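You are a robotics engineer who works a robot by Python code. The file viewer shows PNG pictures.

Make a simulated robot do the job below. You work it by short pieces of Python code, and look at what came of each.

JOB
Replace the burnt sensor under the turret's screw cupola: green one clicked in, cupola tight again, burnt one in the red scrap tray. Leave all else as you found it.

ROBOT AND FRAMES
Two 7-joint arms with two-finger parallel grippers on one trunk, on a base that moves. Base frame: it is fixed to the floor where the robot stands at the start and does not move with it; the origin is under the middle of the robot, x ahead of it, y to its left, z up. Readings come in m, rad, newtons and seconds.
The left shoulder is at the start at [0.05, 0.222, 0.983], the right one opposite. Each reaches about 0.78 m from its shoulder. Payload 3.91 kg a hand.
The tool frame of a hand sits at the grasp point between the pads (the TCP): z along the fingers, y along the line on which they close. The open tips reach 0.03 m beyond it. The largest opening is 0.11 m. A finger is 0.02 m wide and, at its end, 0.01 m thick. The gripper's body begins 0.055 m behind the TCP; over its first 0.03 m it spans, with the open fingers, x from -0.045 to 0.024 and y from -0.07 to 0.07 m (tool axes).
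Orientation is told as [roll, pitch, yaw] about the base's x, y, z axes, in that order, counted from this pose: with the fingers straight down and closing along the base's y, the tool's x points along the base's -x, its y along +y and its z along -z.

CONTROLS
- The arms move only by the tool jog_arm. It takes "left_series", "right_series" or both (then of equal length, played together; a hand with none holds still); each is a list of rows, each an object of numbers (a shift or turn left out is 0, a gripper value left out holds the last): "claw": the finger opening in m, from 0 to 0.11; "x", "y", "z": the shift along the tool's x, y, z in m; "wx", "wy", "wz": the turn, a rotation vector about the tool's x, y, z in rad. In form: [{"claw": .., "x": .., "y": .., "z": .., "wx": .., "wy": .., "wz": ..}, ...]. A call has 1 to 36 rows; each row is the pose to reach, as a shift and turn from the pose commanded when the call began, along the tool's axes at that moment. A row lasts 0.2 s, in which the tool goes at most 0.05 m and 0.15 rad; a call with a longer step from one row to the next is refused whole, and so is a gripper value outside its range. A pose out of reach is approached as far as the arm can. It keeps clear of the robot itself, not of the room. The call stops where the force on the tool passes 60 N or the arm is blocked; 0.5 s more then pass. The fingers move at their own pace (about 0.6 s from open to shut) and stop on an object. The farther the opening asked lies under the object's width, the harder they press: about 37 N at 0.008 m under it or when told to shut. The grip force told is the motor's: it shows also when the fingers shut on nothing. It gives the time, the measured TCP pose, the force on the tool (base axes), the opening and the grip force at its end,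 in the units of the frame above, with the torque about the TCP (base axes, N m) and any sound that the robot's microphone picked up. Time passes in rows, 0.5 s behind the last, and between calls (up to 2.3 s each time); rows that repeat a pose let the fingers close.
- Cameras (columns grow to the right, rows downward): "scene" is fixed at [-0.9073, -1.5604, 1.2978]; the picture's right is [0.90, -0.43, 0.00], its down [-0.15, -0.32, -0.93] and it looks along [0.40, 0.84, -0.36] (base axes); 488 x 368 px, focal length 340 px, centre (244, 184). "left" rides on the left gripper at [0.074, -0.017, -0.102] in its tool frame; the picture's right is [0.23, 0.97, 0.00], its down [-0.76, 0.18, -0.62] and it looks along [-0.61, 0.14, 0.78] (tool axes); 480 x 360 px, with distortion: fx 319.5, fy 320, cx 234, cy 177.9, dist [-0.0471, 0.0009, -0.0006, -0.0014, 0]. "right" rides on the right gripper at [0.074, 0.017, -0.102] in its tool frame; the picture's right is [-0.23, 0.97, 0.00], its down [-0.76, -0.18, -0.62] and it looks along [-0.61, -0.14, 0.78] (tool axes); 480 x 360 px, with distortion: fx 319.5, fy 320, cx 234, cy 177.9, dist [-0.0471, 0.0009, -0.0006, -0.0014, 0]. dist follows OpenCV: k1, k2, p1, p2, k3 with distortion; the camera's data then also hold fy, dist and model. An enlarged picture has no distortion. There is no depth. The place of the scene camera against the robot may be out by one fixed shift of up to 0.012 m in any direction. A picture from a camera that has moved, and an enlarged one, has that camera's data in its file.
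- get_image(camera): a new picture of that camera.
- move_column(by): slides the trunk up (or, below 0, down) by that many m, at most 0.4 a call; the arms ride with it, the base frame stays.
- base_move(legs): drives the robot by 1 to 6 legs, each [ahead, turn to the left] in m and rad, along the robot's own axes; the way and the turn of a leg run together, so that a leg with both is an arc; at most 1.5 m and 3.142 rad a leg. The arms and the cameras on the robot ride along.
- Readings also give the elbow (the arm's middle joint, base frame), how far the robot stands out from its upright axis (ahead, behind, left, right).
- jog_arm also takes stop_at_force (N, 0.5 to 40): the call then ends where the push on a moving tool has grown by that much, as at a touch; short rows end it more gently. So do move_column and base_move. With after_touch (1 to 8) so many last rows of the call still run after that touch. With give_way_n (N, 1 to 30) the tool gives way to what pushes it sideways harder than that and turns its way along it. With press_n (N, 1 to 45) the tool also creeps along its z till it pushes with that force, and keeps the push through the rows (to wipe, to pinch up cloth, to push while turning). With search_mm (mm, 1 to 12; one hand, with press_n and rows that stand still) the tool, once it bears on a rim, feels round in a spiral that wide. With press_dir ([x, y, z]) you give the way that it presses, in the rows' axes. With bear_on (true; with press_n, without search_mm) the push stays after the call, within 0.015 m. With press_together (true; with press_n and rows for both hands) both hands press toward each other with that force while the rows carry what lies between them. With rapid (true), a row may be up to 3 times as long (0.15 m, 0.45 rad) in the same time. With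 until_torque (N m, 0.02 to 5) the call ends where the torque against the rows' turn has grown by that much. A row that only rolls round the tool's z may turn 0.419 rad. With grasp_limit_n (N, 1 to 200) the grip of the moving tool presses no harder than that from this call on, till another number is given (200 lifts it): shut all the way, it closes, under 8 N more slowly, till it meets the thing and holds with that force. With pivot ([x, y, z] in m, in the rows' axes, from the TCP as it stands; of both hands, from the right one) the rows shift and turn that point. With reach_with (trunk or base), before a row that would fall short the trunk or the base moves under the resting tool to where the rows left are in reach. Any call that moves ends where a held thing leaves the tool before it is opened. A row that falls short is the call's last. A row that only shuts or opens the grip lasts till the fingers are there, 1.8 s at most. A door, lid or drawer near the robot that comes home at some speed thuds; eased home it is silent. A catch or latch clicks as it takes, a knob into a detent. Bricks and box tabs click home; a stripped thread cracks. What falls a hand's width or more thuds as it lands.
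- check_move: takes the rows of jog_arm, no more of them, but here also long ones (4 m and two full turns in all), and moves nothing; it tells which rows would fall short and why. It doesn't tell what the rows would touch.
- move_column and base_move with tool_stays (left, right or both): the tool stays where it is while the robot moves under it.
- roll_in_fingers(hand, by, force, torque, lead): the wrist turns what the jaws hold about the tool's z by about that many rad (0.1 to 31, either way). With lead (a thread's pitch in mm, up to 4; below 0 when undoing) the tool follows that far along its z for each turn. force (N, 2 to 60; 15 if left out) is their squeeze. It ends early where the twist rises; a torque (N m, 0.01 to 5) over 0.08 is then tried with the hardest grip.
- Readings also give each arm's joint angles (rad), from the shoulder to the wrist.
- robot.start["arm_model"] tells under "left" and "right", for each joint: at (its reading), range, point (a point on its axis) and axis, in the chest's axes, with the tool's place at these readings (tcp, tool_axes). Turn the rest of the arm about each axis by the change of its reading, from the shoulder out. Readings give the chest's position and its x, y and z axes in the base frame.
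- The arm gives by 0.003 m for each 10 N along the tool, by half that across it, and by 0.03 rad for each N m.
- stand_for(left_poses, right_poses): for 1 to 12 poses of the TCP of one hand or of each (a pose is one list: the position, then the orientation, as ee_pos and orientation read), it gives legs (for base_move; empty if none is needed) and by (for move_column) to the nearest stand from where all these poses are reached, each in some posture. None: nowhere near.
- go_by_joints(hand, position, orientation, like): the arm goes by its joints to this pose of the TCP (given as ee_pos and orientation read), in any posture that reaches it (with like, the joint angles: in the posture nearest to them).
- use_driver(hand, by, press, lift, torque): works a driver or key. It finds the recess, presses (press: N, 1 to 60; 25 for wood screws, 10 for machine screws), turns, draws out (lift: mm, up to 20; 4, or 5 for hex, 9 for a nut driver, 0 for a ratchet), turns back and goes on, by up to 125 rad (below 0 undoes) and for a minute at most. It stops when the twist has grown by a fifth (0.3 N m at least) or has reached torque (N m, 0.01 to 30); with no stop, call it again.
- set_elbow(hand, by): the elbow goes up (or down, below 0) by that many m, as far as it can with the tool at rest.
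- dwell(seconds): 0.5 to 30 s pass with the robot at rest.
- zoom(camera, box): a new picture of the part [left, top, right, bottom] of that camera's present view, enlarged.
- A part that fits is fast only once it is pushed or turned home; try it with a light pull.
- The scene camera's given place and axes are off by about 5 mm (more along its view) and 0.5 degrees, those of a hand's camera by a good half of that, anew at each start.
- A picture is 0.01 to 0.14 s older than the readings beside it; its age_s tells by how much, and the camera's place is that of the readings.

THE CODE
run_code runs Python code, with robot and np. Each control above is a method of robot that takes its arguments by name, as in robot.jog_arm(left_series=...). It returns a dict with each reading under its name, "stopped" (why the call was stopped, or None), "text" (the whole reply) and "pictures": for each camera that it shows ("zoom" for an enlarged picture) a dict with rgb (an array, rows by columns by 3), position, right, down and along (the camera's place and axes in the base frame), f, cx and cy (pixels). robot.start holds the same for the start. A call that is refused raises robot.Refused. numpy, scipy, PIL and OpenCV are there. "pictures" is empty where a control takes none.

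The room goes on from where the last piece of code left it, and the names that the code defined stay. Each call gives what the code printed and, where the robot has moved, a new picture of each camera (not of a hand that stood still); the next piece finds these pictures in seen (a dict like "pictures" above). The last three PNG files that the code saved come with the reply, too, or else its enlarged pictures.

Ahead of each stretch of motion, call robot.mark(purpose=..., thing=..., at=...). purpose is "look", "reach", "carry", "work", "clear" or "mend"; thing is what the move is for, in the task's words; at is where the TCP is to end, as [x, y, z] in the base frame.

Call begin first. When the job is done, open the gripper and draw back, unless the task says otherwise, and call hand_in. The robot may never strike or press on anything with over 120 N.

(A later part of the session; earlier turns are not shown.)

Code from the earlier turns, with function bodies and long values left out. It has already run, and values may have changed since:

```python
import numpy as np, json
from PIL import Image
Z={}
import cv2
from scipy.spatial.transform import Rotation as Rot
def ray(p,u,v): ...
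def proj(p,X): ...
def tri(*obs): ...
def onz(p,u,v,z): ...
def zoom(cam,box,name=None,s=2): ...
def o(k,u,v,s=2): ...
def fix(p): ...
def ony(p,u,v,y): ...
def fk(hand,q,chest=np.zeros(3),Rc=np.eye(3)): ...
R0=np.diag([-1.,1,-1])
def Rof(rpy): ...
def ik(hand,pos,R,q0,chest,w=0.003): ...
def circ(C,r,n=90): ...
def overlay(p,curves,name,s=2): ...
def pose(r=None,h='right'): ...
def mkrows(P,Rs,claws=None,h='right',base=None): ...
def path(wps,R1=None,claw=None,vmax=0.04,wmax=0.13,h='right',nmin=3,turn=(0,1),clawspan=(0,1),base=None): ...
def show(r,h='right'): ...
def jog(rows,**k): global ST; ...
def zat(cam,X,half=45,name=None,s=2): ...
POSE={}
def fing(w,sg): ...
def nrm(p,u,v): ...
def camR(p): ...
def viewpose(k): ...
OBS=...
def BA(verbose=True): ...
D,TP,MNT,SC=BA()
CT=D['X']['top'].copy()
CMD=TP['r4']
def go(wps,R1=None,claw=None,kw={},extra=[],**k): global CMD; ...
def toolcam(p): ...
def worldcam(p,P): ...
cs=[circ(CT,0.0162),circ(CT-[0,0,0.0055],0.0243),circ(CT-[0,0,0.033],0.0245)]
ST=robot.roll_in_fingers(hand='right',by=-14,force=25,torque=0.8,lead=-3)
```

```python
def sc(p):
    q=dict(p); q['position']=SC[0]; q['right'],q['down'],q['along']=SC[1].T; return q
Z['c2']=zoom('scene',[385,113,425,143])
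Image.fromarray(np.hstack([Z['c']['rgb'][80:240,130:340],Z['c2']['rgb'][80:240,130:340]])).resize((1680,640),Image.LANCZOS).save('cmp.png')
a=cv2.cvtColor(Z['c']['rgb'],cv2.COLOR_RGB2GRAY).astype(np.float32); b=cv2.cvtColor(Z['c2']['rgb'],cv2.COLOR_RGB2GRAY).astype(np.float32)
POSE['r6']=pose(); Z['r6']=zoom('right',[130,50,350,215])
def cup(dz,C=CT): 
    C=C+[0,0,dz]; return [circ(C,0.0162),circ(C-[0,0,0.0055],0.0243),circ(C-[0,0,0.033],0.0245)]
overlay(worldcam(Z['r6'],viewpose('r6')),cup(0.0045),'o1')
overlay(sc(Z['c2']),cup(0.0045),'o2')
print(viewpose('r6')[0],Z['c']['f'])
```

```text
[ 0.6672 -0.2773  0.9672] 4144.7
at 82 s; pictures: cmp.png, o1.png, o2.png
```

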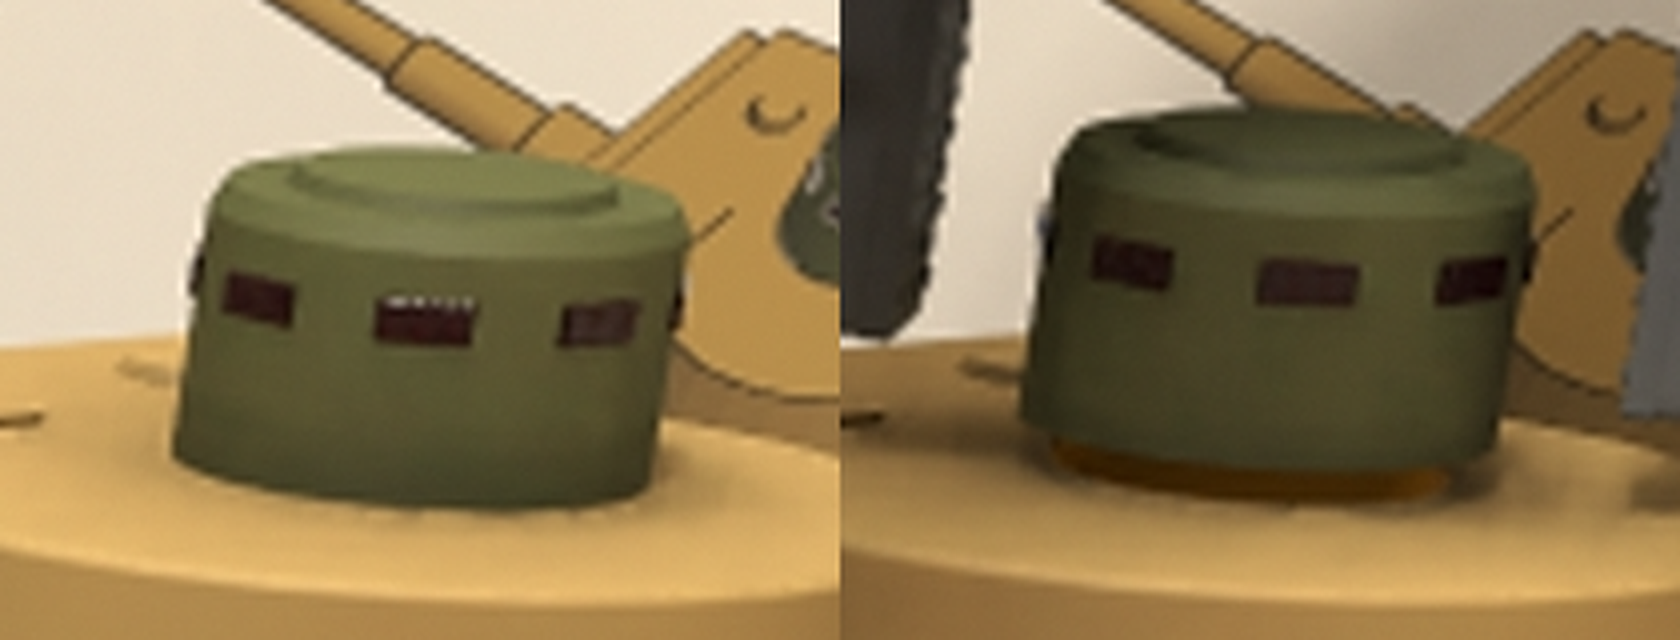

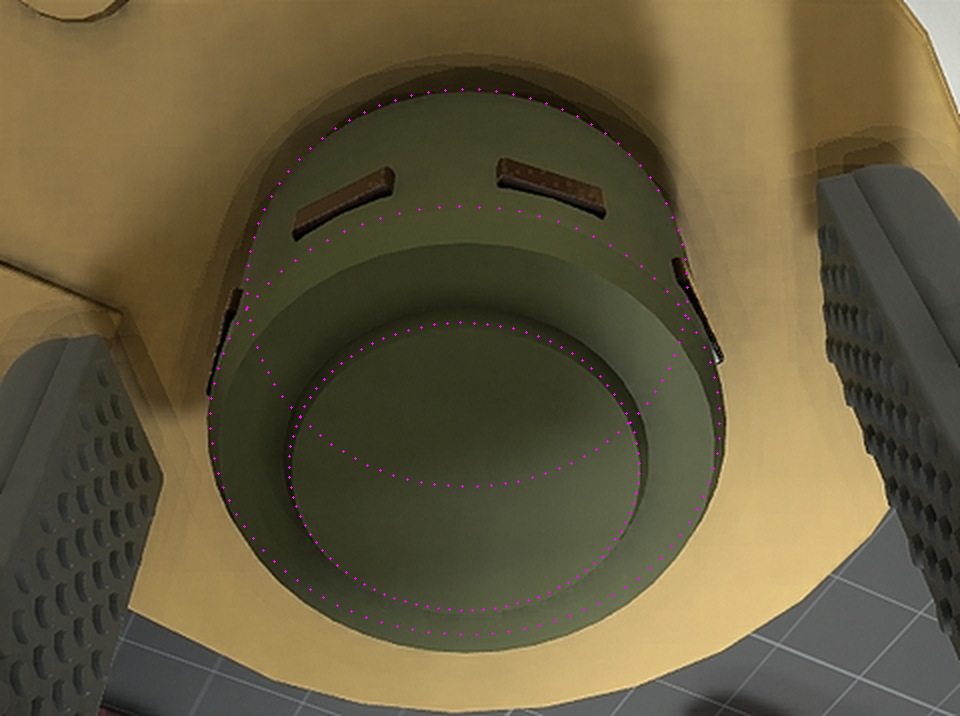

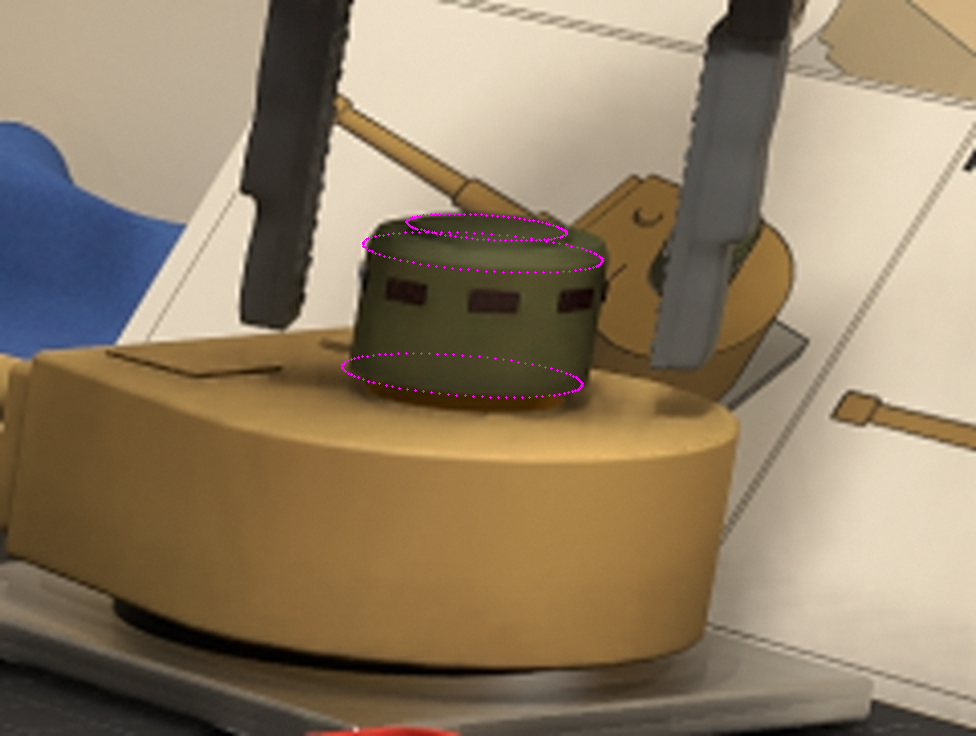

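```python
ST=robot.roll_in_fingers(hand='right',by=-9,force=20,torque=0.5,lead=-2); show(ST)
Z['c3']=zoom('scene',[385,113,425,143],'c3')
```

```text
t 90.7 stop it has come off its thread and is still held pos [0.6673, -0.2787, 0.9728] ori [0.01, 0.007, -0.135] F [0.2, 0.1, -0.5] M [-0.02, 0.0, 0.0] w 0.0485 gf 17.0 q [-1.145, 2.489, 0.958, 1.269, -1.131, 1.365, -2.543]
['fingers rolled: -2.443', 'strokes: 2', 'stopped: it has come off its thread and is still held']
at 91 s; pictures: scene, right, c3.png
```

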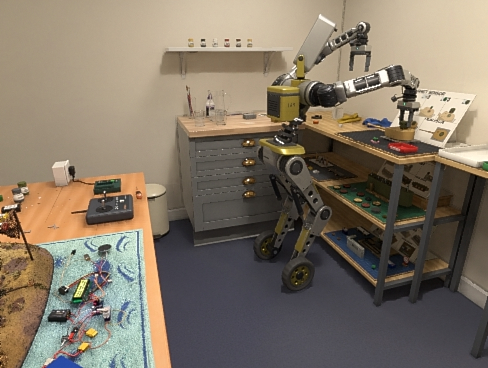

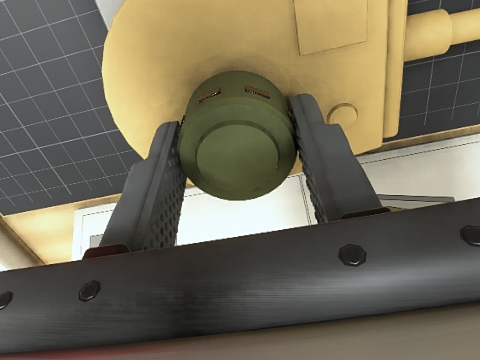

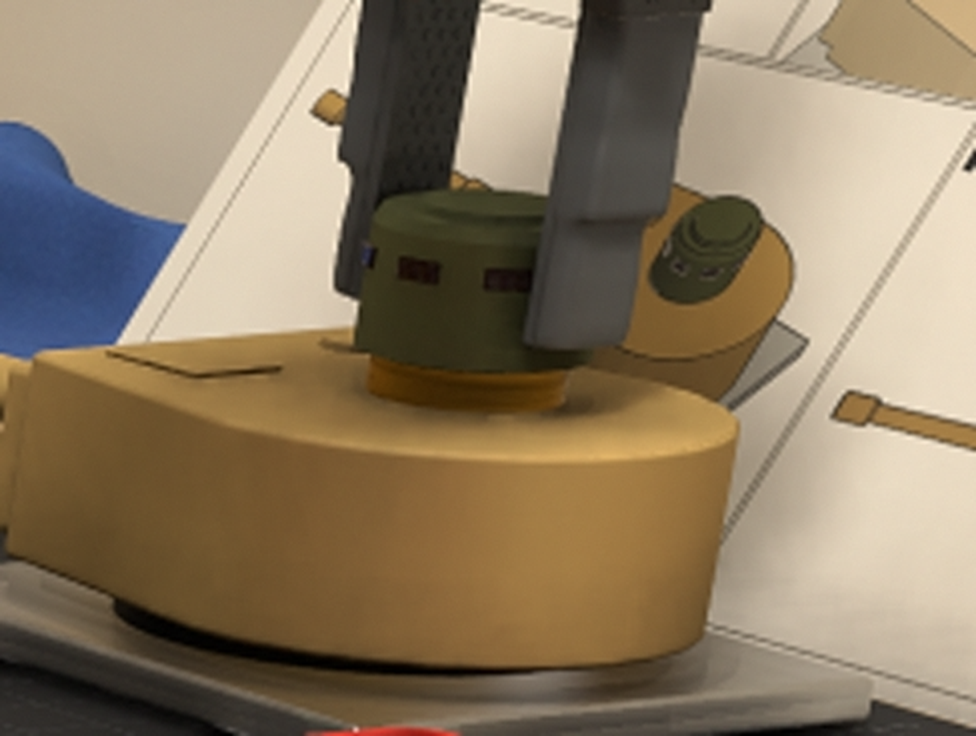

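```python
POSE['r7']=pose(); Z['r7']=zoom('right',[130,50,350,215])
CMD=viewpose('r7'); OFF=CMD; print(CMD[0],Rot.from_matrix(CMD[1]@R0.T).as_euler('xyz'))
PARK=np.array([0.625,-0.425])
wps=[[CMD[0][0],CMD[0][1],1.0],[CMD[0][0],CMD[0][1],1.025],[0.635,-0.39,1.025],[PARK[0],PARK[1],0.97],[PARK[0],PARK[1],0.907]]
rows=path(wps,base=CMD,vmax=0.03)
for rw in rows: print((CMD[0]+CMD[1]@np.array([rw['x'],rw['y'],rw['z']])).round(4))
print(robot.check_move(right_series=rows)['text'])
```

```text
[ 0.6672 -0.2777  0.9728] [ 0.0083  0.0059 -0.136 ]
[ 0.6672 -0.2777  0.9811]
[ 0.6672 -0.2777  0.999 ]
[ 0.6644 -0.2875  1.0208]
[ 0.6565 -0.315   1.0246]
[ 0.6486 -0.3428  1.0248]
[ 0.6407 -0.3703  1.0212]
[ 0.6334 -0.3958  1.01  ]
[ 0.6284 -0.4131  0.9877]
[ 0.6257 -0.4226  0.9607]
[ 0.625  -0.4249  0.9332]
[ 0.625  -0.425   0.9153]
[ 0.625 -0.425  0.907]
every row is in reach
at 91 s; pictures: scene, 055_zoom.png
```

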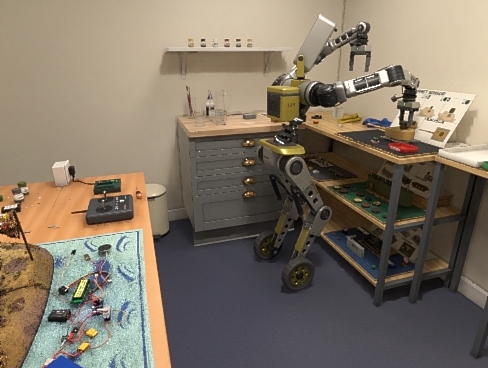

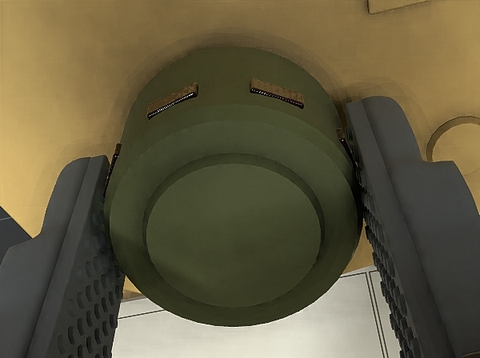

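```python
robot.mark(purpose='carry',thing='cupola',at=[PARK[0],PARK[1],0.898])
go(wps,vmax=0.03)
go([[PARK[0],PARK[1],0.892]],vmax=0.003,kw=dict(stop_at_force=3))
Z['c4']=zoom('scene',[385,113,425,143],'c4')
Z['l8']=zoom('left',[0,40,90,108],'l8')
Z['s7']=zoom('scene',[400,125,445,159],'s7')
```

```text
t 93.6 stop None pos [0.6261, -0.4255, 0.9078] ori [0.01, 0.007, -0.135] F [-0.1, -0.7, -0.2] M [0.02, 0.01, 0.0] w 0.0484 gf 36.5 q [-1.093, 2.239, 0.66, 1.279, -1.101, 1.187, -2.862]
["right joints allow a turn about the tool's z of: [6.109, -0.175]"]
t 95.4 stop stopped in row 7 (right hand): the force on the tool changed by as much as was asked; the commanded pose now lies on the row's line, as far along as the tool got pos [0.6255, -0.4255, 0.8972] ori [0.008, 0.007, -0.135] F [0.4, 0.6, 0.8] M [0.0, 0.02, -0.04] w 0.0484 gf 35.8 q [-1.115, 2.239, 0.656, 1.278, -1.101, 1.162, -2.864]
["right joints allow a turn about the tool's z of: [6.109, -0.175]", "stopped in row 7 (right hand): the force on the tool changed by as much as was asked; the commanded pose now lies on the row's line, as far along as the tool got"]
at 95 s; pictures: scene, right, c4.png, l8.png, s7.png
```

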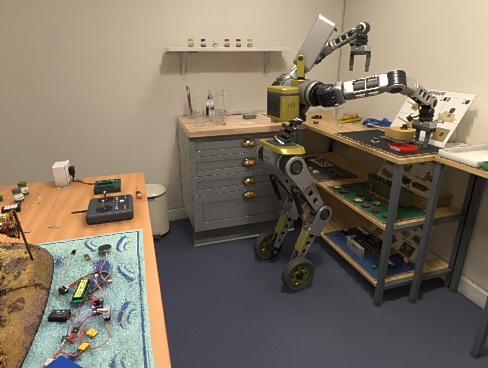

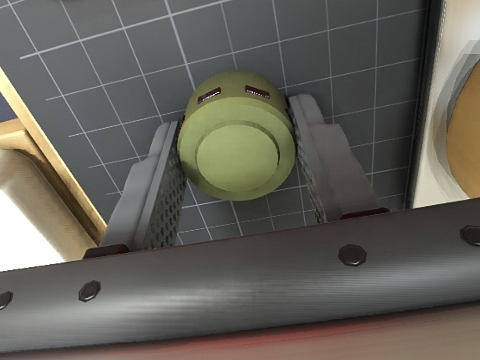

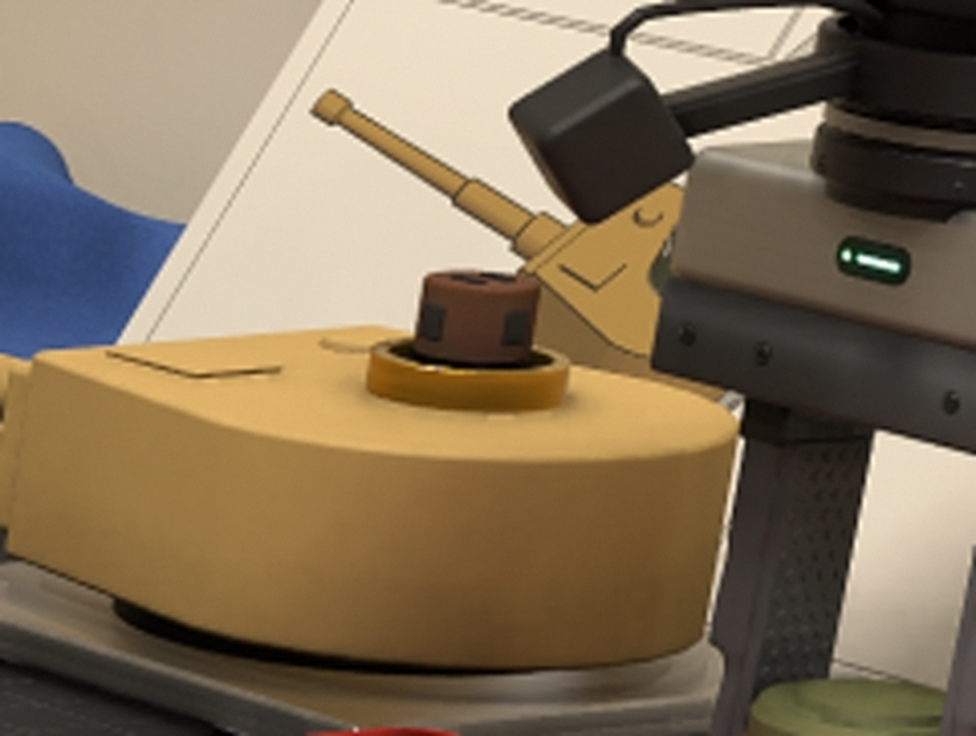

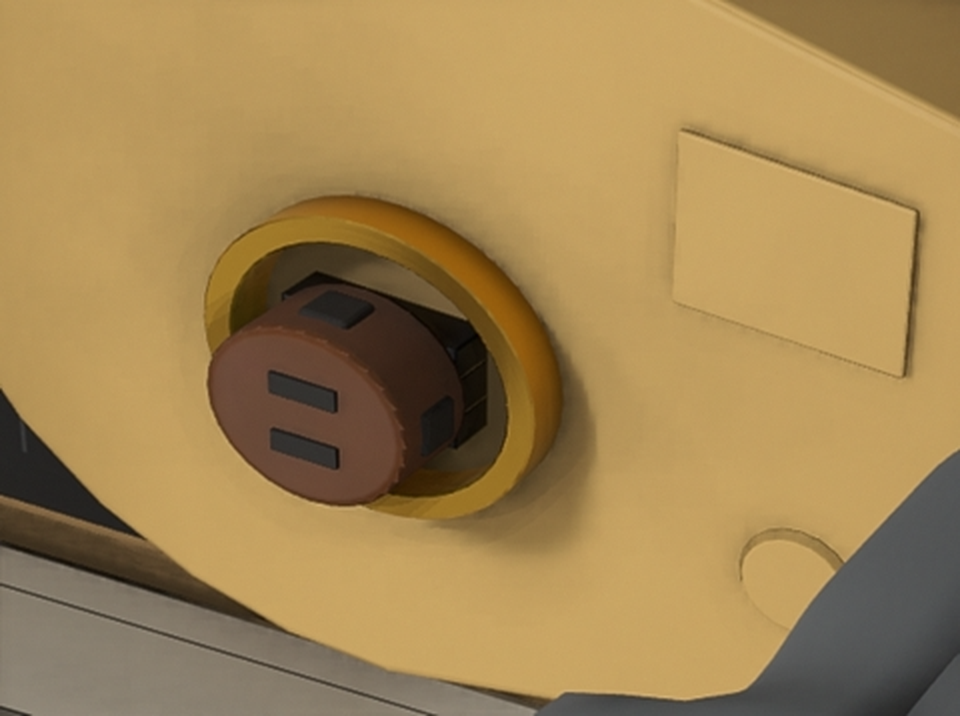

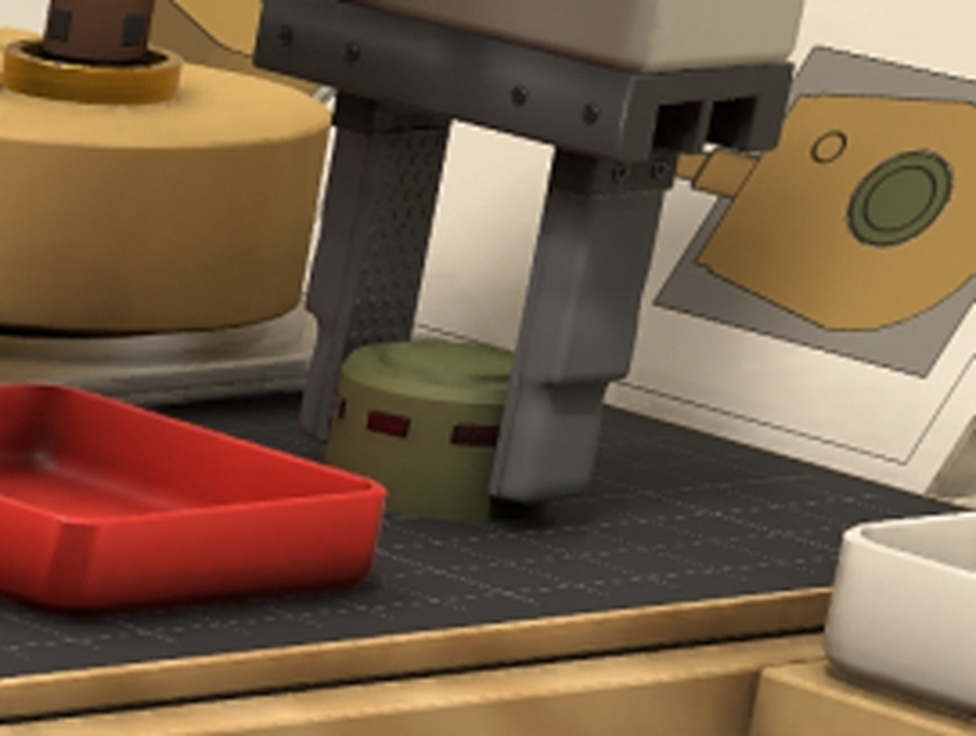

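```python
POSE['r8']=pose(); Z['r8']=zoom('right',[130,50,350,215]); PARKPOSE=viewpose('r8'); CMD=PARKPOSE; print(PARKPOSE[0])
OBS+=[('h1','l8','l8',680,130,2),('h2','l8','l8',918,211,2),('h3','l8','l8',905,377,2),('h4','l8','l8',674,301,2),
('bt','l8','l8',304,418,2),('bt','s','c4',481,278,2),('top','s','c',490,248,2)]
D,TP,MNT,SC=BA()
def lc(k):
    E=lambda w:Rot.from_rotvec(w).as_matrix(); Rc=camR(Z[k]); q=dict(Z[k])
    q['position']=Z[k]['position']+D[k][:3]+Rc@D['l'][:3]; q['right'],q['down'],q['along']=(Rc@E(D[k][3:])@E(D['l'][3:])).T; return q
def P2(p,u,v,z,s=2): return onz(p,(u+.5)/s-.5,(v+.5)/s-.5,z)
def ang(a,b): d=b-a; return np.arctan2(-d[0],d[1])
zb=D['X']['bt'][2]
for a,b in [((269,371),(336,393)),((268,391),(335,413)),((271,429),(338,450)),((271,448),(338,469))]:
    A,B=P2(lc('l8'),*a,zb),P2(lc('l8'),*b,zb); print(A,B,ang(A,B))
print('hatch',ang(D['X']['h1'],D['X']['h2']),ang(D['X']['h4'],D['X']['h3']))
zs=D['X']['sen'][2]
for a,b in [((131,272),(193,292)),((130,291),(192,311)),((133,325),(196,345)),((133,343),(195,363))]:
    A,B=P2(lc('l1'),*a,zs),P2(lc('l1'),*b,zs); print(A,B,ang(A,B))
print('foam',ang(P2(lc('l1'),80,129,0.868),P2(lc('l1'),365,219,0.868)))
BT=D['X']['bt']
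cs=[circ(BT,0.012),circ(BT-[0,0,0.017],0.012),circ([BT[0],BT[1],0.933],0.0205),circ([BT[0],BT[1],0.925],0.0205)]
overlay(lc('l8'),cs,'o1'); overlay(sc(Z['c4']),cs,'o2')
```

```text
[ 0.6258 -0.4251  0.8967]
cost 16.762667575823308 n 159
r [-0.0018 -0.0015  0.0023  0.0011 -0.0001 -0.0044] sd [0.001  0.0005 0.0017 0.0026 0.0025 0.0029]
g [ 0.0001  0.0011 -0.    ] s [-0.0003 -0.0019  0.0021  0.0024  0.0003 -0.0013] l [ 0.002   0.0007 -0.0004  0.0018  0.0024  0.0002]
bt [ 0.6677 -0.277   0.9512]
f1 [ 0.4861 -0.2596  0.8681]
f2 [ 0.4908 -0.2231  0.8675]
h1 [ 0.6294 -0.2374  0.925 ]
h2 [ 0.633  -0.2079  0.9252]
h3 [ 0.6563 -0.2108  0.9256]
h4 [ 0.6526 -0.2403  0.9256]
p1 [ 0.5826 -0.3344  0.8712]
p2 [ 0.7204 -0.3523  0.8696]
sen [ 0.5032 -0.2435  0.8848]
top [ 0.6677 -0.2769  0.9582]
[[-0.1, -0.8], [0.3, 0.5], [-0.2, 0.2], [0.9, -0.3], [0.8, 0.0], [-0.3, 0.5], [-0.2, 0.0], [-0.0, 0.0], [0.0, -0.1], [0.0, 0.3], [0.2, 0.0], [0.1, -0.3], [-0.1, 0.6], [0.0, -0.7], [0.1, 0.1], [0.1, 0.6], [-0.5, -0.4], [0.7, -0.8], [0.2, 0.6], [0.2, -0.8], [0.3, 0.8], [0.1, 0.2], [-0.0, 0.1], [-0.4, -0.1], [0.1, 0.2], [-0.5, -0.5], [0.0, 0.2], [-0.2, -0.3], [2.6, 0.6], [0.0, -0.5], [1.7, 0.2], [-0.4, -0.8], [-0.1, 0.4], [-0.8, -0.0], [0.3, 0.1], [-0.1, -0.1], [-0.2, -0.3], [0.2, -0.1], [-0.2, 0.2], [-0.4, 0.3], [-1.6, -0.2], [-0.2, -0.5], [0.3, 3.5], [-0.4, 0.5], [0.4, -2.7], [0.1, -0.3], [-0.3, 0.3], [-0.2, 0.0]]
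[ 0.6621 -0.2802  0.9512] [ 0.6632 -0.2723  0.9512] -0.1396931558691931
[ 0.6649 -0.2808  0.9512] [ 0.666  -0.2729  0.9512] -0.14126909012802036
[ 0.6701 -0.2813  0.9512] [ 0.6712 -0.2733  0.9512] -0.12625267937834314
[ 0.6728 -0.2818  0.9512] [ 0.6739 -0.2737  0.9512] -0.12768976684947986
hatch -0.1212040135607481 -0.12401845113280202
[ 0.4976 -0.2466  0.8848] [ 0.4986 -0.2388  0.8848] -0.1328738299190265
[ 0.5005 -0.2473  0.8848] [ 0.5015 -0.2394  0.8848] -0.134852424037349
[ 0.5055 -0.2478  0.8848] [ 0.5066 -0.2398  0.8848] -0.13205049198448732
[ 0.5083 -0.2483  0.8848] [ 0.5094 -0.2404  0.8848] -0.14017708715134308
foam -0.11248948833612486
at 95 s; pictures: o1.png, o2.png
```

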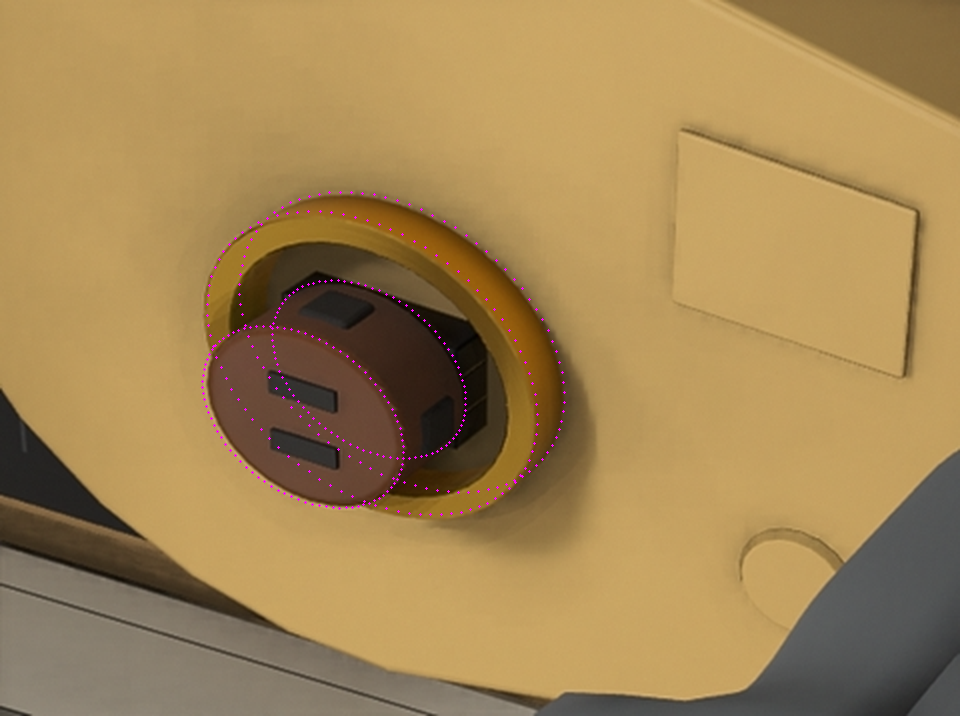

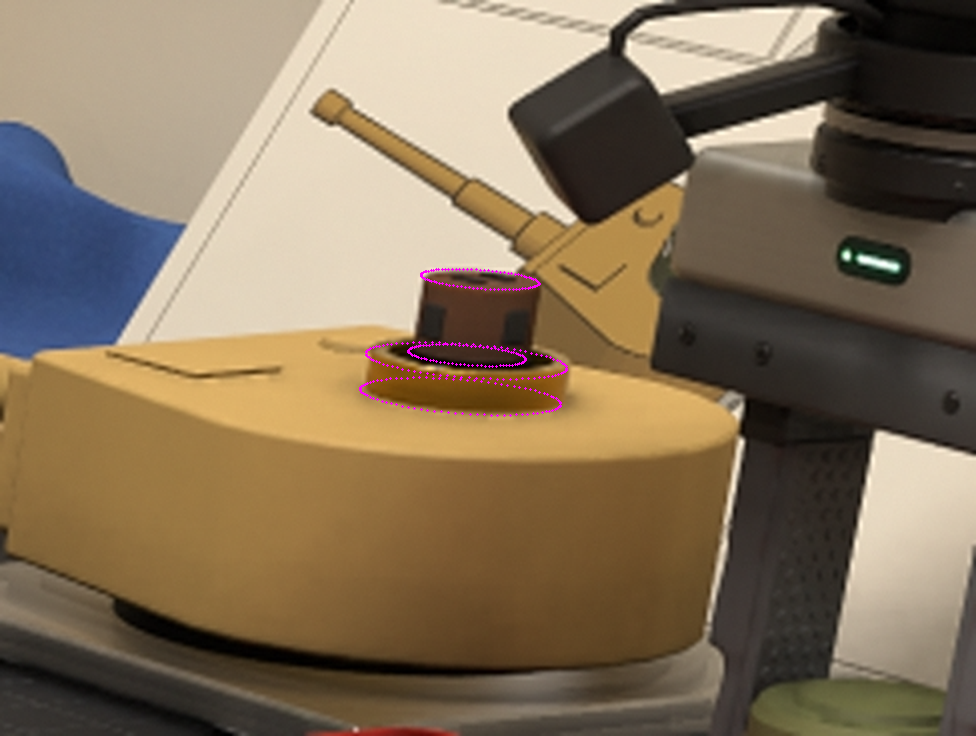

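```python
YS=-0.127-np.pi/2; RS=Rof([0,0,YS])
robot.mark(purpose='clear',thing='cupola',at=[0.6258,-0.4251,0.96])
jog([{'claw':0.066}])
Z['r9']=zoom('right',[130,50,350,215])
wps=[[CMD[0][0],CMD[0][1],0.945],[0.635,-0.40,1.02],[BT[0],BT[1]-0.01,1.025],[BT[0],BT[1],0.995],[BT[0],BT[1],0.9665]]
rows=path(wps,RS,claw=0.046,base=CMD,vmax=0.03,turn=(0.15,0.87),clawspan=(0.3,1))
for rw in rows: print((CMD[0]+CMD[1]@np.array([rw['x'],rw['y'],rw['z']])).round(4),rw['wz'],rw.get('claw'))
ck=robot.check_move(right_series=rows)['text']; print(ck)
if ck.startswith('every row'):
    robot.mark(purpose='reach',thing='burnt sensor',at=[BT[0],BT[1],0.9665])
    go(wps,RS,claw=0.046,vmax=0.03,turn=(0.15,0.87),clawspan=(0.3,1))
    POSE['r10']=pose(); Z['r10']=zoom('right',[170,60,310,165],'r10')
    overlay(worldcam(Z['r10'],CMD),cs,'o1')
    Z['c5']=zoom('scene',[385,113,425,143],'c5')
```

```text
t 96.0 stop None pos [0.6255, -0.4255, 0.8971] ori [0.008, 0.007, -0.135] F [-0.3, 0.1, -0.6] M [-0.02, -0.02, -0.01] w 0.0664 gf 0.0 q [-1.115, 2.239, 0.656, 1.278, -1.101, 1.162, -2.862]
["right joints allow a turn about the tool's z of: [6.109, -0.175]"]
[ 0.6258 -0.4251  0.9004] 0.0 None
[ 0.6258 -0.4251  0.9073] 0.0 None
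[ 0.6258 -0.4251  0.9174] 0.0 None
[ 0.626  -0.4245  0.9306] 0.0 None
[ 0.6269 -0.4223  0.947 ] 0.05586 None
[ 0.6283 -0.4184  0.9634] 0.1838 None
[ 0.63   -0.4136  0.9796] 0.31173 None
[ 0.6324 -0.4067  0.9948] 0.43967 0.046
[ 0.6359 -0.3955  1.0069] 0.5676 0.046
[ 0.6402 -0.3814  1.015 ] 0.69554 0.046
[ 0.6448 -0.3658  1.0198] 0.82347 0.046
[ 0.6495 -0.3497  1.0221] 0.95141 0.046
[ 0.6542 -0.3335  1.0228] 1.07934 0.046
[ 0.6588 -0.3172  1.0226] 1.20728 0.046
[ 0.6633 -0.301   1.0208] 1.33521 0.046
[ 0.6671 -0.2857  1.015 ] 1.46315 0.046
[ 0.6677 -0.2792  1.0003] 1.56241 0.046
[ 0.6677 -0.2773  0.9871] 1.56241 0.046
[ 0.6677 -0.277   0.977 ] 1.56241 0.046
[ 0.6677 -0.277   0.9701] 1.56241 0.046
[ 0.6677 -0.277   0.9665] 1.56241 0.046
every row is in reach
t 100.5 stop None pos [0.6663, -0.2778, 0.9661] ori [-0.006, 0.0, -1.696] F [0.0, -0.2, -0.6] M [0.01, -0.01, 0.0] w 0.0462 gf 0.1 q [-1.052, 2.564, 0.738, 1.279, -0.976, 1.248, -1.03]
["right joints allow a turn about the tool's z of: [4.014, -1.92]"]
at 101 s; pictures: scene, right, r10.png, o1.png, c5.png
```

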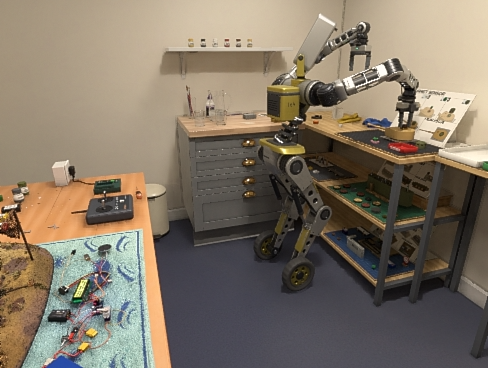

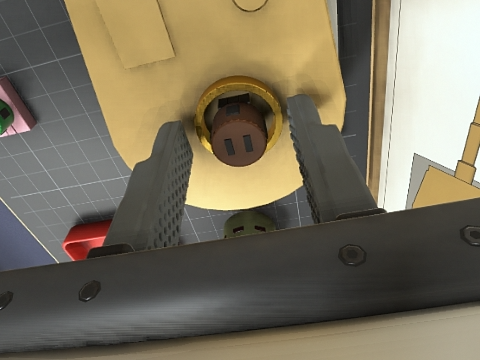

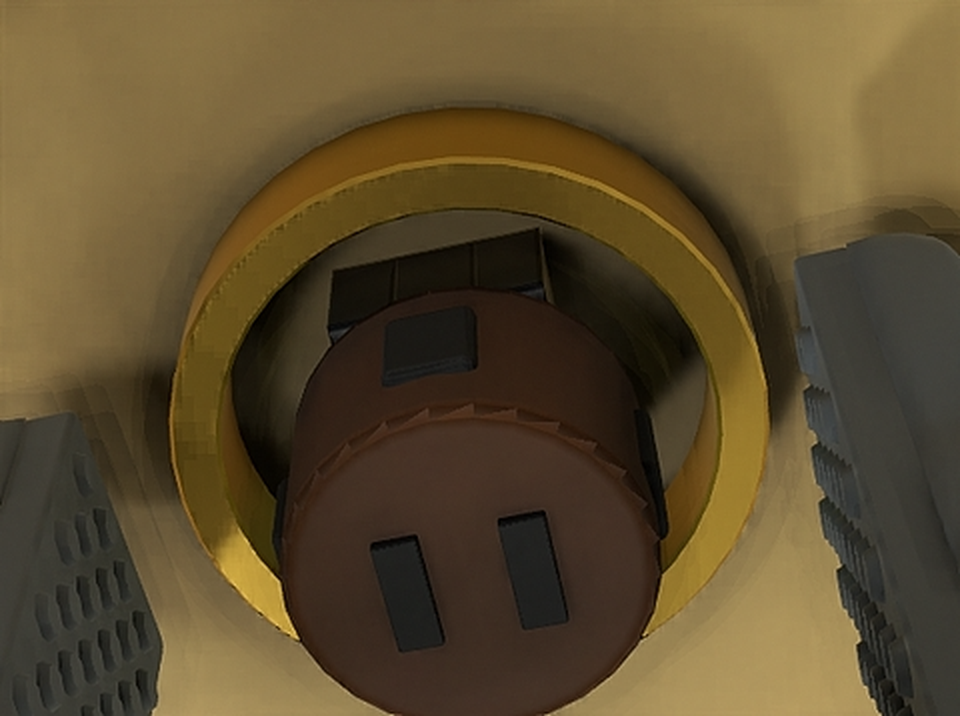

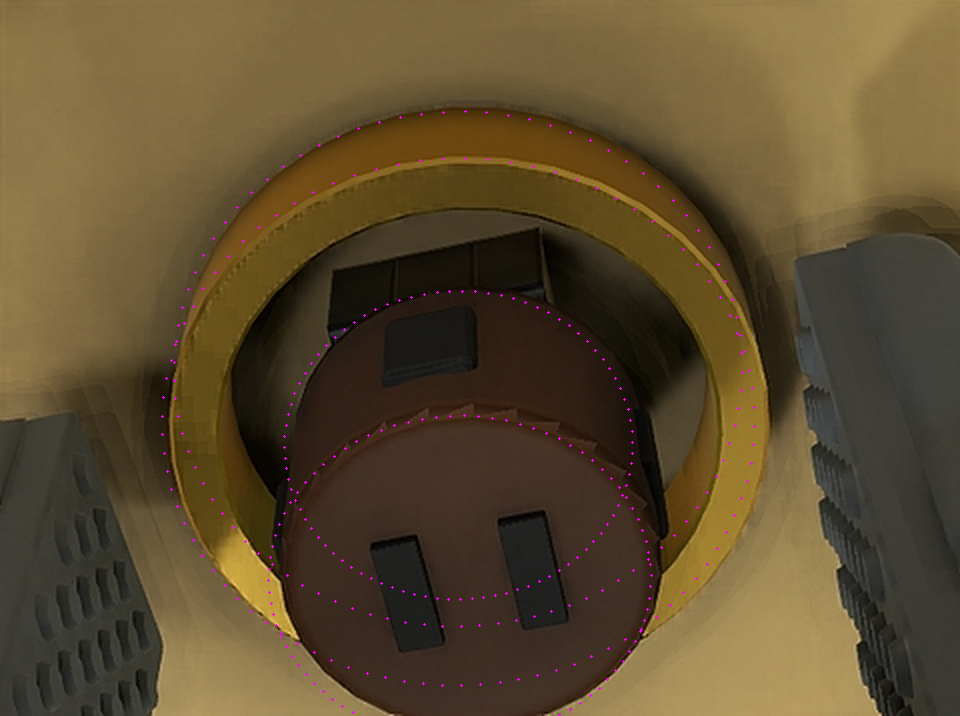

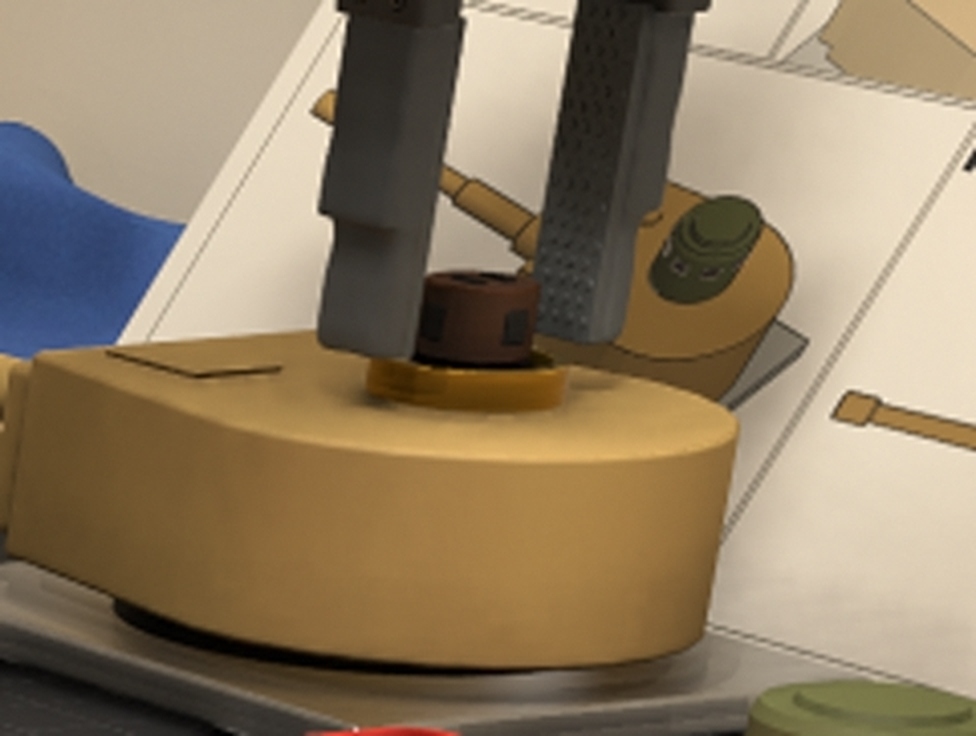

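```python
robot.mark(purpose='work',thing='burnt sensor',at=[BT[0],BT[1],0.99])
SOCK=CMD
jog([{'claw':0.0}])
POSE['r11']=pose(); Z['r11']=zoom('right',[165,65,315,178],'r11')
go([[BT[0],BT[1],0.989]],vmax=0.004,kw=dict(stop_at_force=30))
POSE['r12']=pose(); Z['r12']=zoom('right',[155,30,335,165],'r12')
Z['c6']=zoom('scene',[385,110,425,140],'c6')
```

```text
t 101.3 stop None pos [0.6669, -0.2773, 0.9675] ori [-0.004, 0.0, -1.696] F [0.9, 1.0, 0.4] M [0.02, 0.0, 0.0] w 0.0222 gf 37.0 q [-1.054, 2.566, 0.74, 1.278, -0.974, 1.246, -1.031]
["right joints allow a turn about the tool's z of: [4.014, -1.92]"]
t 103.1 stop None pos [0.6683, -0.2768, 0.9908] ori [-0.004, 0.0, -1.696] F [0.4, -0.3, -0.3] M [-0.01, -0.01, 0.04] w 0.0222 gf 36.6 q [-1.014, 2.569, 0.745, 1.264, -0.955, 1.295, -1.042]
["right joints allow a turn about the tool's z of: [4.014, -1.92]", 'heard: pop']
at 103 s; pictures: scene, right, r11.png, r12.png, c6.png
```

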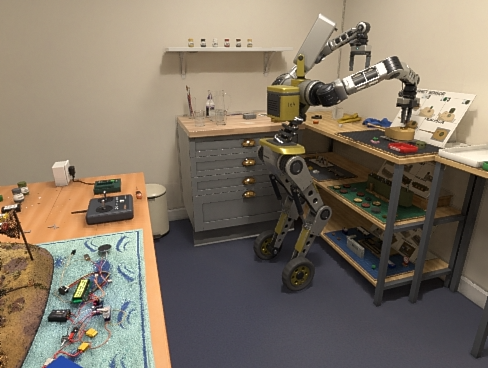

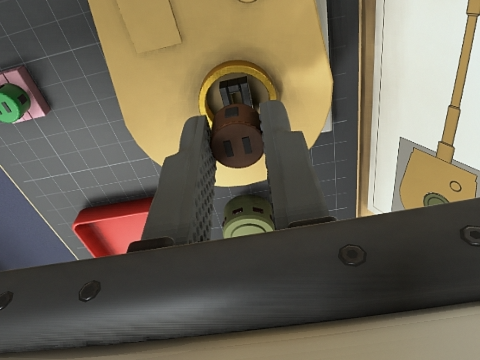

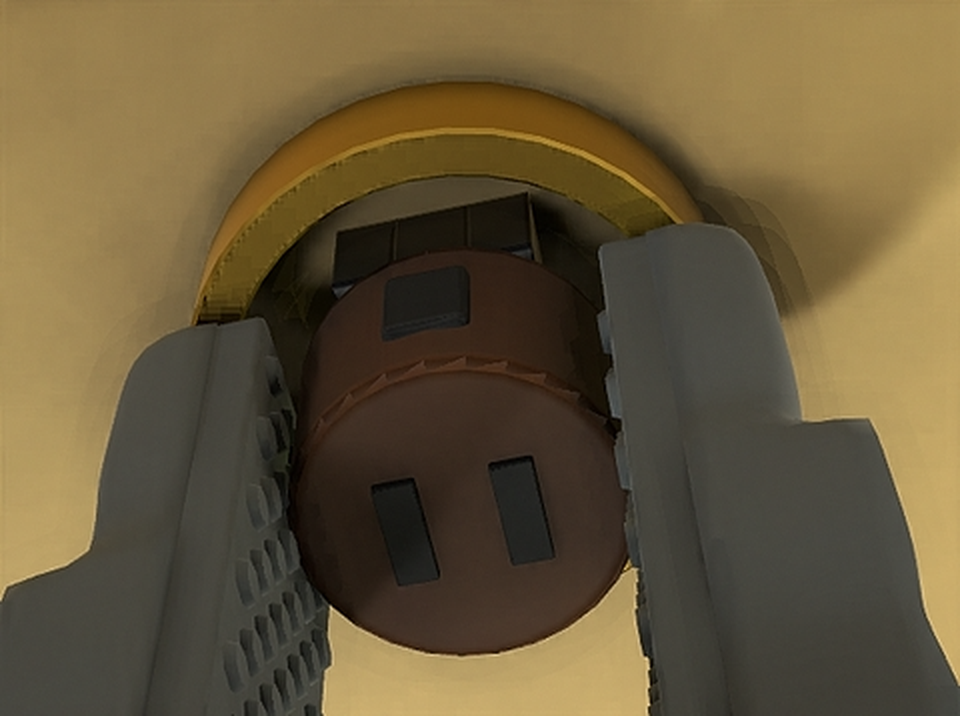

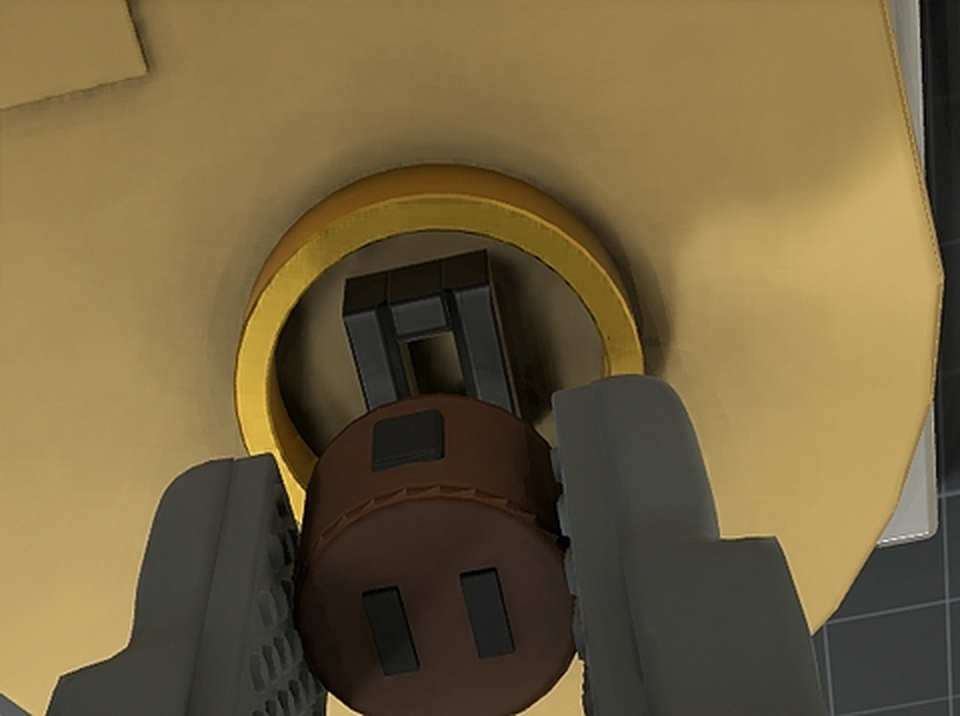

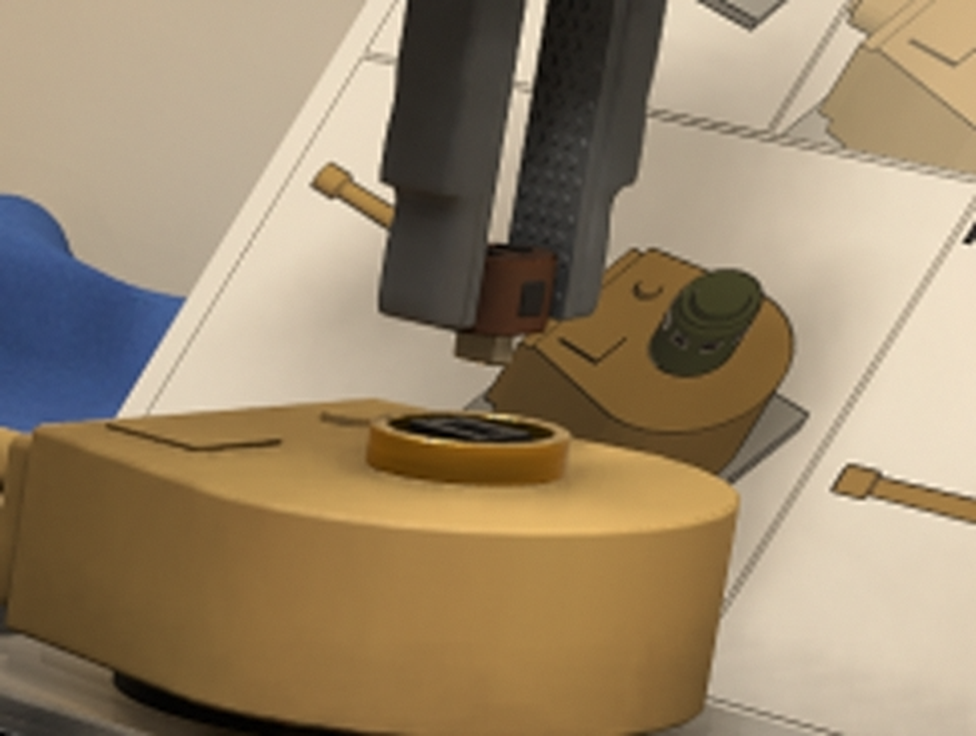

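```python
cr=worldcam(Z['r1'],TP['r1'])
T=[tri((cr,(a[0]+.5)/2-.5,(a[1]+.5)/2-.5),(sc(Z['s1']),(b[0]+.5)/2-.5,(b[1]+.5)/2-.5))[0] for a,b in [((60,245),(525,482)),((356,226),(349,418)),((370,392),(515,402)),((103,407),(704,459))]]
print(np.array(T)); TR=np.mean(T,0); print(TR)
wps=[[BT[0],BT[1],1.003],[0.56,-0.37,1.003],[TR[0],TR[1],0.965],[TR[0],TR[1],0.909]]
ck=robot.check_move(right_series=path(wps,base=CMD,vmax=0.035))['text']; print(ck)
if ck.startswith('every row'):
    robot.mark(purpose='carry',thing='burnt sensor',at=[TR[0],TR[1],0.902])
    go(wps,vmax=0.035)
    go([[TR[0],TR[1],0.898]],vmax=0.003,kw=dict(stop_at_force=2.5))
    Z['s8']=zoom('scene',[380,125,425,159],'s8')
```

```text
[[ 0.4555 -0.466   0.8823]
 [ 0.4722 -0.3617  0.8817]
 [ 0.5555 -0.3726  0.8822]
 [ 0.5387 -0.4778  0.8842]]
[ 0.5055 -0.4196  0.8826]
every row is in reach
t 105.5 stop None pos [0.5047, -0.4208, 0.9093] ori [-0.004, 0.0, -1.696] F [0.2, -1.1, 0.0] M [-0.02, -0.01, -0.03] w 0.0222 gf 37.1 q [-0.621, 1.834, 0.387, 1.854, -1.428, 1.278, -1.056]
["right joints allow a turn about the tool's z of: [4.538, -1.92]"]
t 106.9 stop stopped in row 4 (right hand): the force on the tool changed by as much as was asked; the commanded pose now lies on the row's line, as far along as the tool got pos [0.5047, -0.4208, 0.9043] ori [-0.004, 0.0, -1.696] F [-0.3, 0.1, 0.4] M [0.02, 0.03, 0.0] w 0.0222 gf 37.1 q [-0.641, 1.843, 0.384, 1.852, -1.428, 1.255, -1.054]
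["right joints allow a turn about the tool's z of: [4.538, -1.92]", "stopped in row 4 (right hand): the force on the tool changed by as much as was asked; the commanded pose now lies on the row's line, as far along as the tool got"]
at 107 s; pictures: scene, right, s8.png
```

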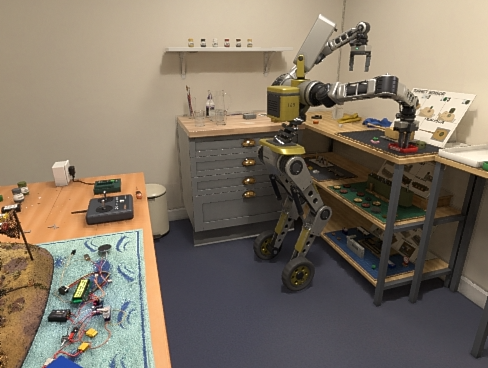

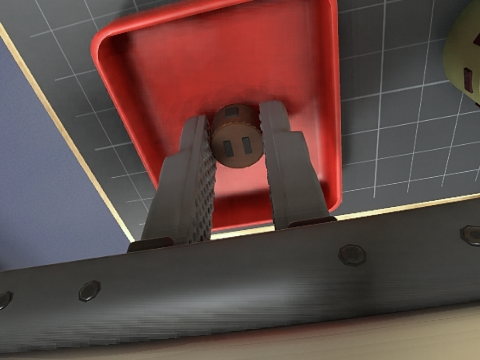

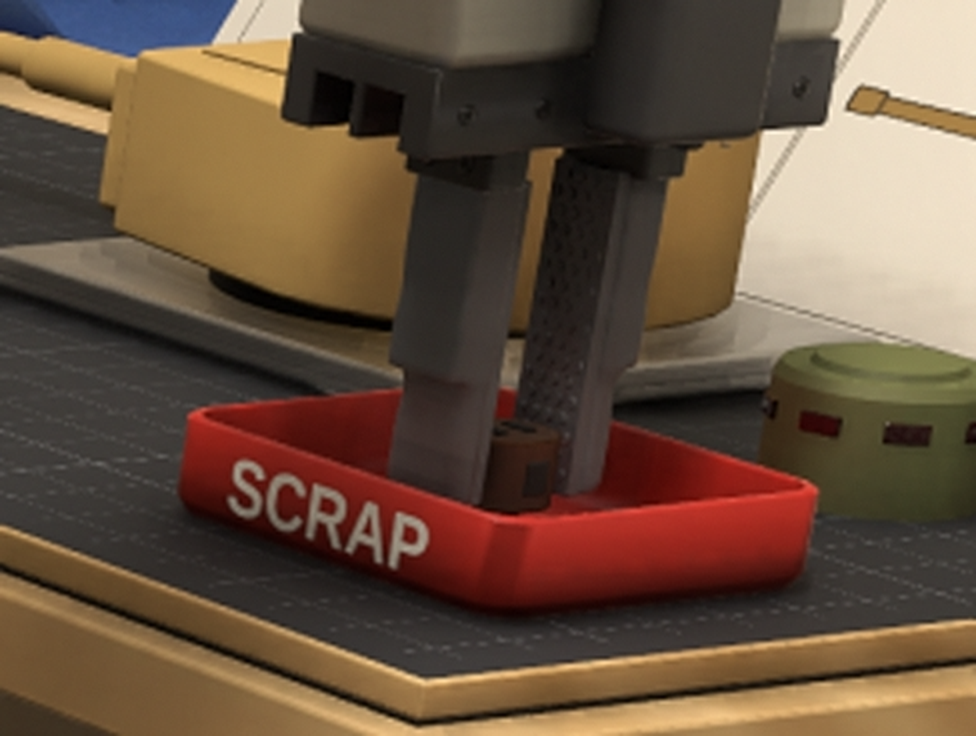

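```python
POSE['r13']=pose(); Z['r13']=robot.get_image(camera='right')['pictures']['right']; CMD=(viewpose('r13')[0],RS)
robot.mark(purpose='clear',thing='burnt sensor',at=[TR[0],TR[1],0.95])
jog([{'claw':0.042}])
G=D['X']['sen'].copy()
wps=[[CMD[0][0],CMD[0][1],0.935],[0.505,-0.40,0.962],[G[0],G[1]-0.015,0.962],[G[0],G[1],0.945],[G[0],G[1],0.922]]
ck=robot.check_move(right_series=path(wps,base=CMD,vmax=0.03))['text']; print(ck)
if ck.startswith('every row'):
    robot.mark(purpose='reach',thing='green sensor',at=[G[0],G[1],0.90])
    go(wps,vmax=0.03)
    POSE['r14']=pose(); Z['r14']=zoom('right',[165,45,315,158],'r14')
    overlay(worldcam(Z['r14'],CMD),[circ(G,0.0117),circ(G-[0,0,0.017],0.0117)],'o1')
    Z['s9']=zoom('scene',[365,122,420,163],'s9')
```

```text
t 107.4 stop None pos [0.5046, -0.4208, 0.9042] ori [-0.004, 0.0, -1.696] F [0.6, -0.6, -0.1] M [0.01, 0.02, 0.01] w 0.0422 gf 0.0 q [-0.641, 1.843, 0.384, 1.854, -1.428, 1.255, -1.054]
["right joints allow a turn about the tool's z of: [4.538, -1.92]"]
every row is in reach
t 110.1 stop None pos [0.5034, -0.242, 0.9212] ori [-0.004, 0.0, -1.696] F [0.8, 0.0, -0.8] M [0.0, 0.01, 0.02] w 0.0422 gf 0.0 q [-0.813, 2.316, 0.595, 2.098, -1.281, 1.038, -0.503]
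["right joints allow a turn about the tool's z of: [3.665, -2.443]"]
at 110 s; pictures: scene, right, r14.png, o1.png, s9.png
```

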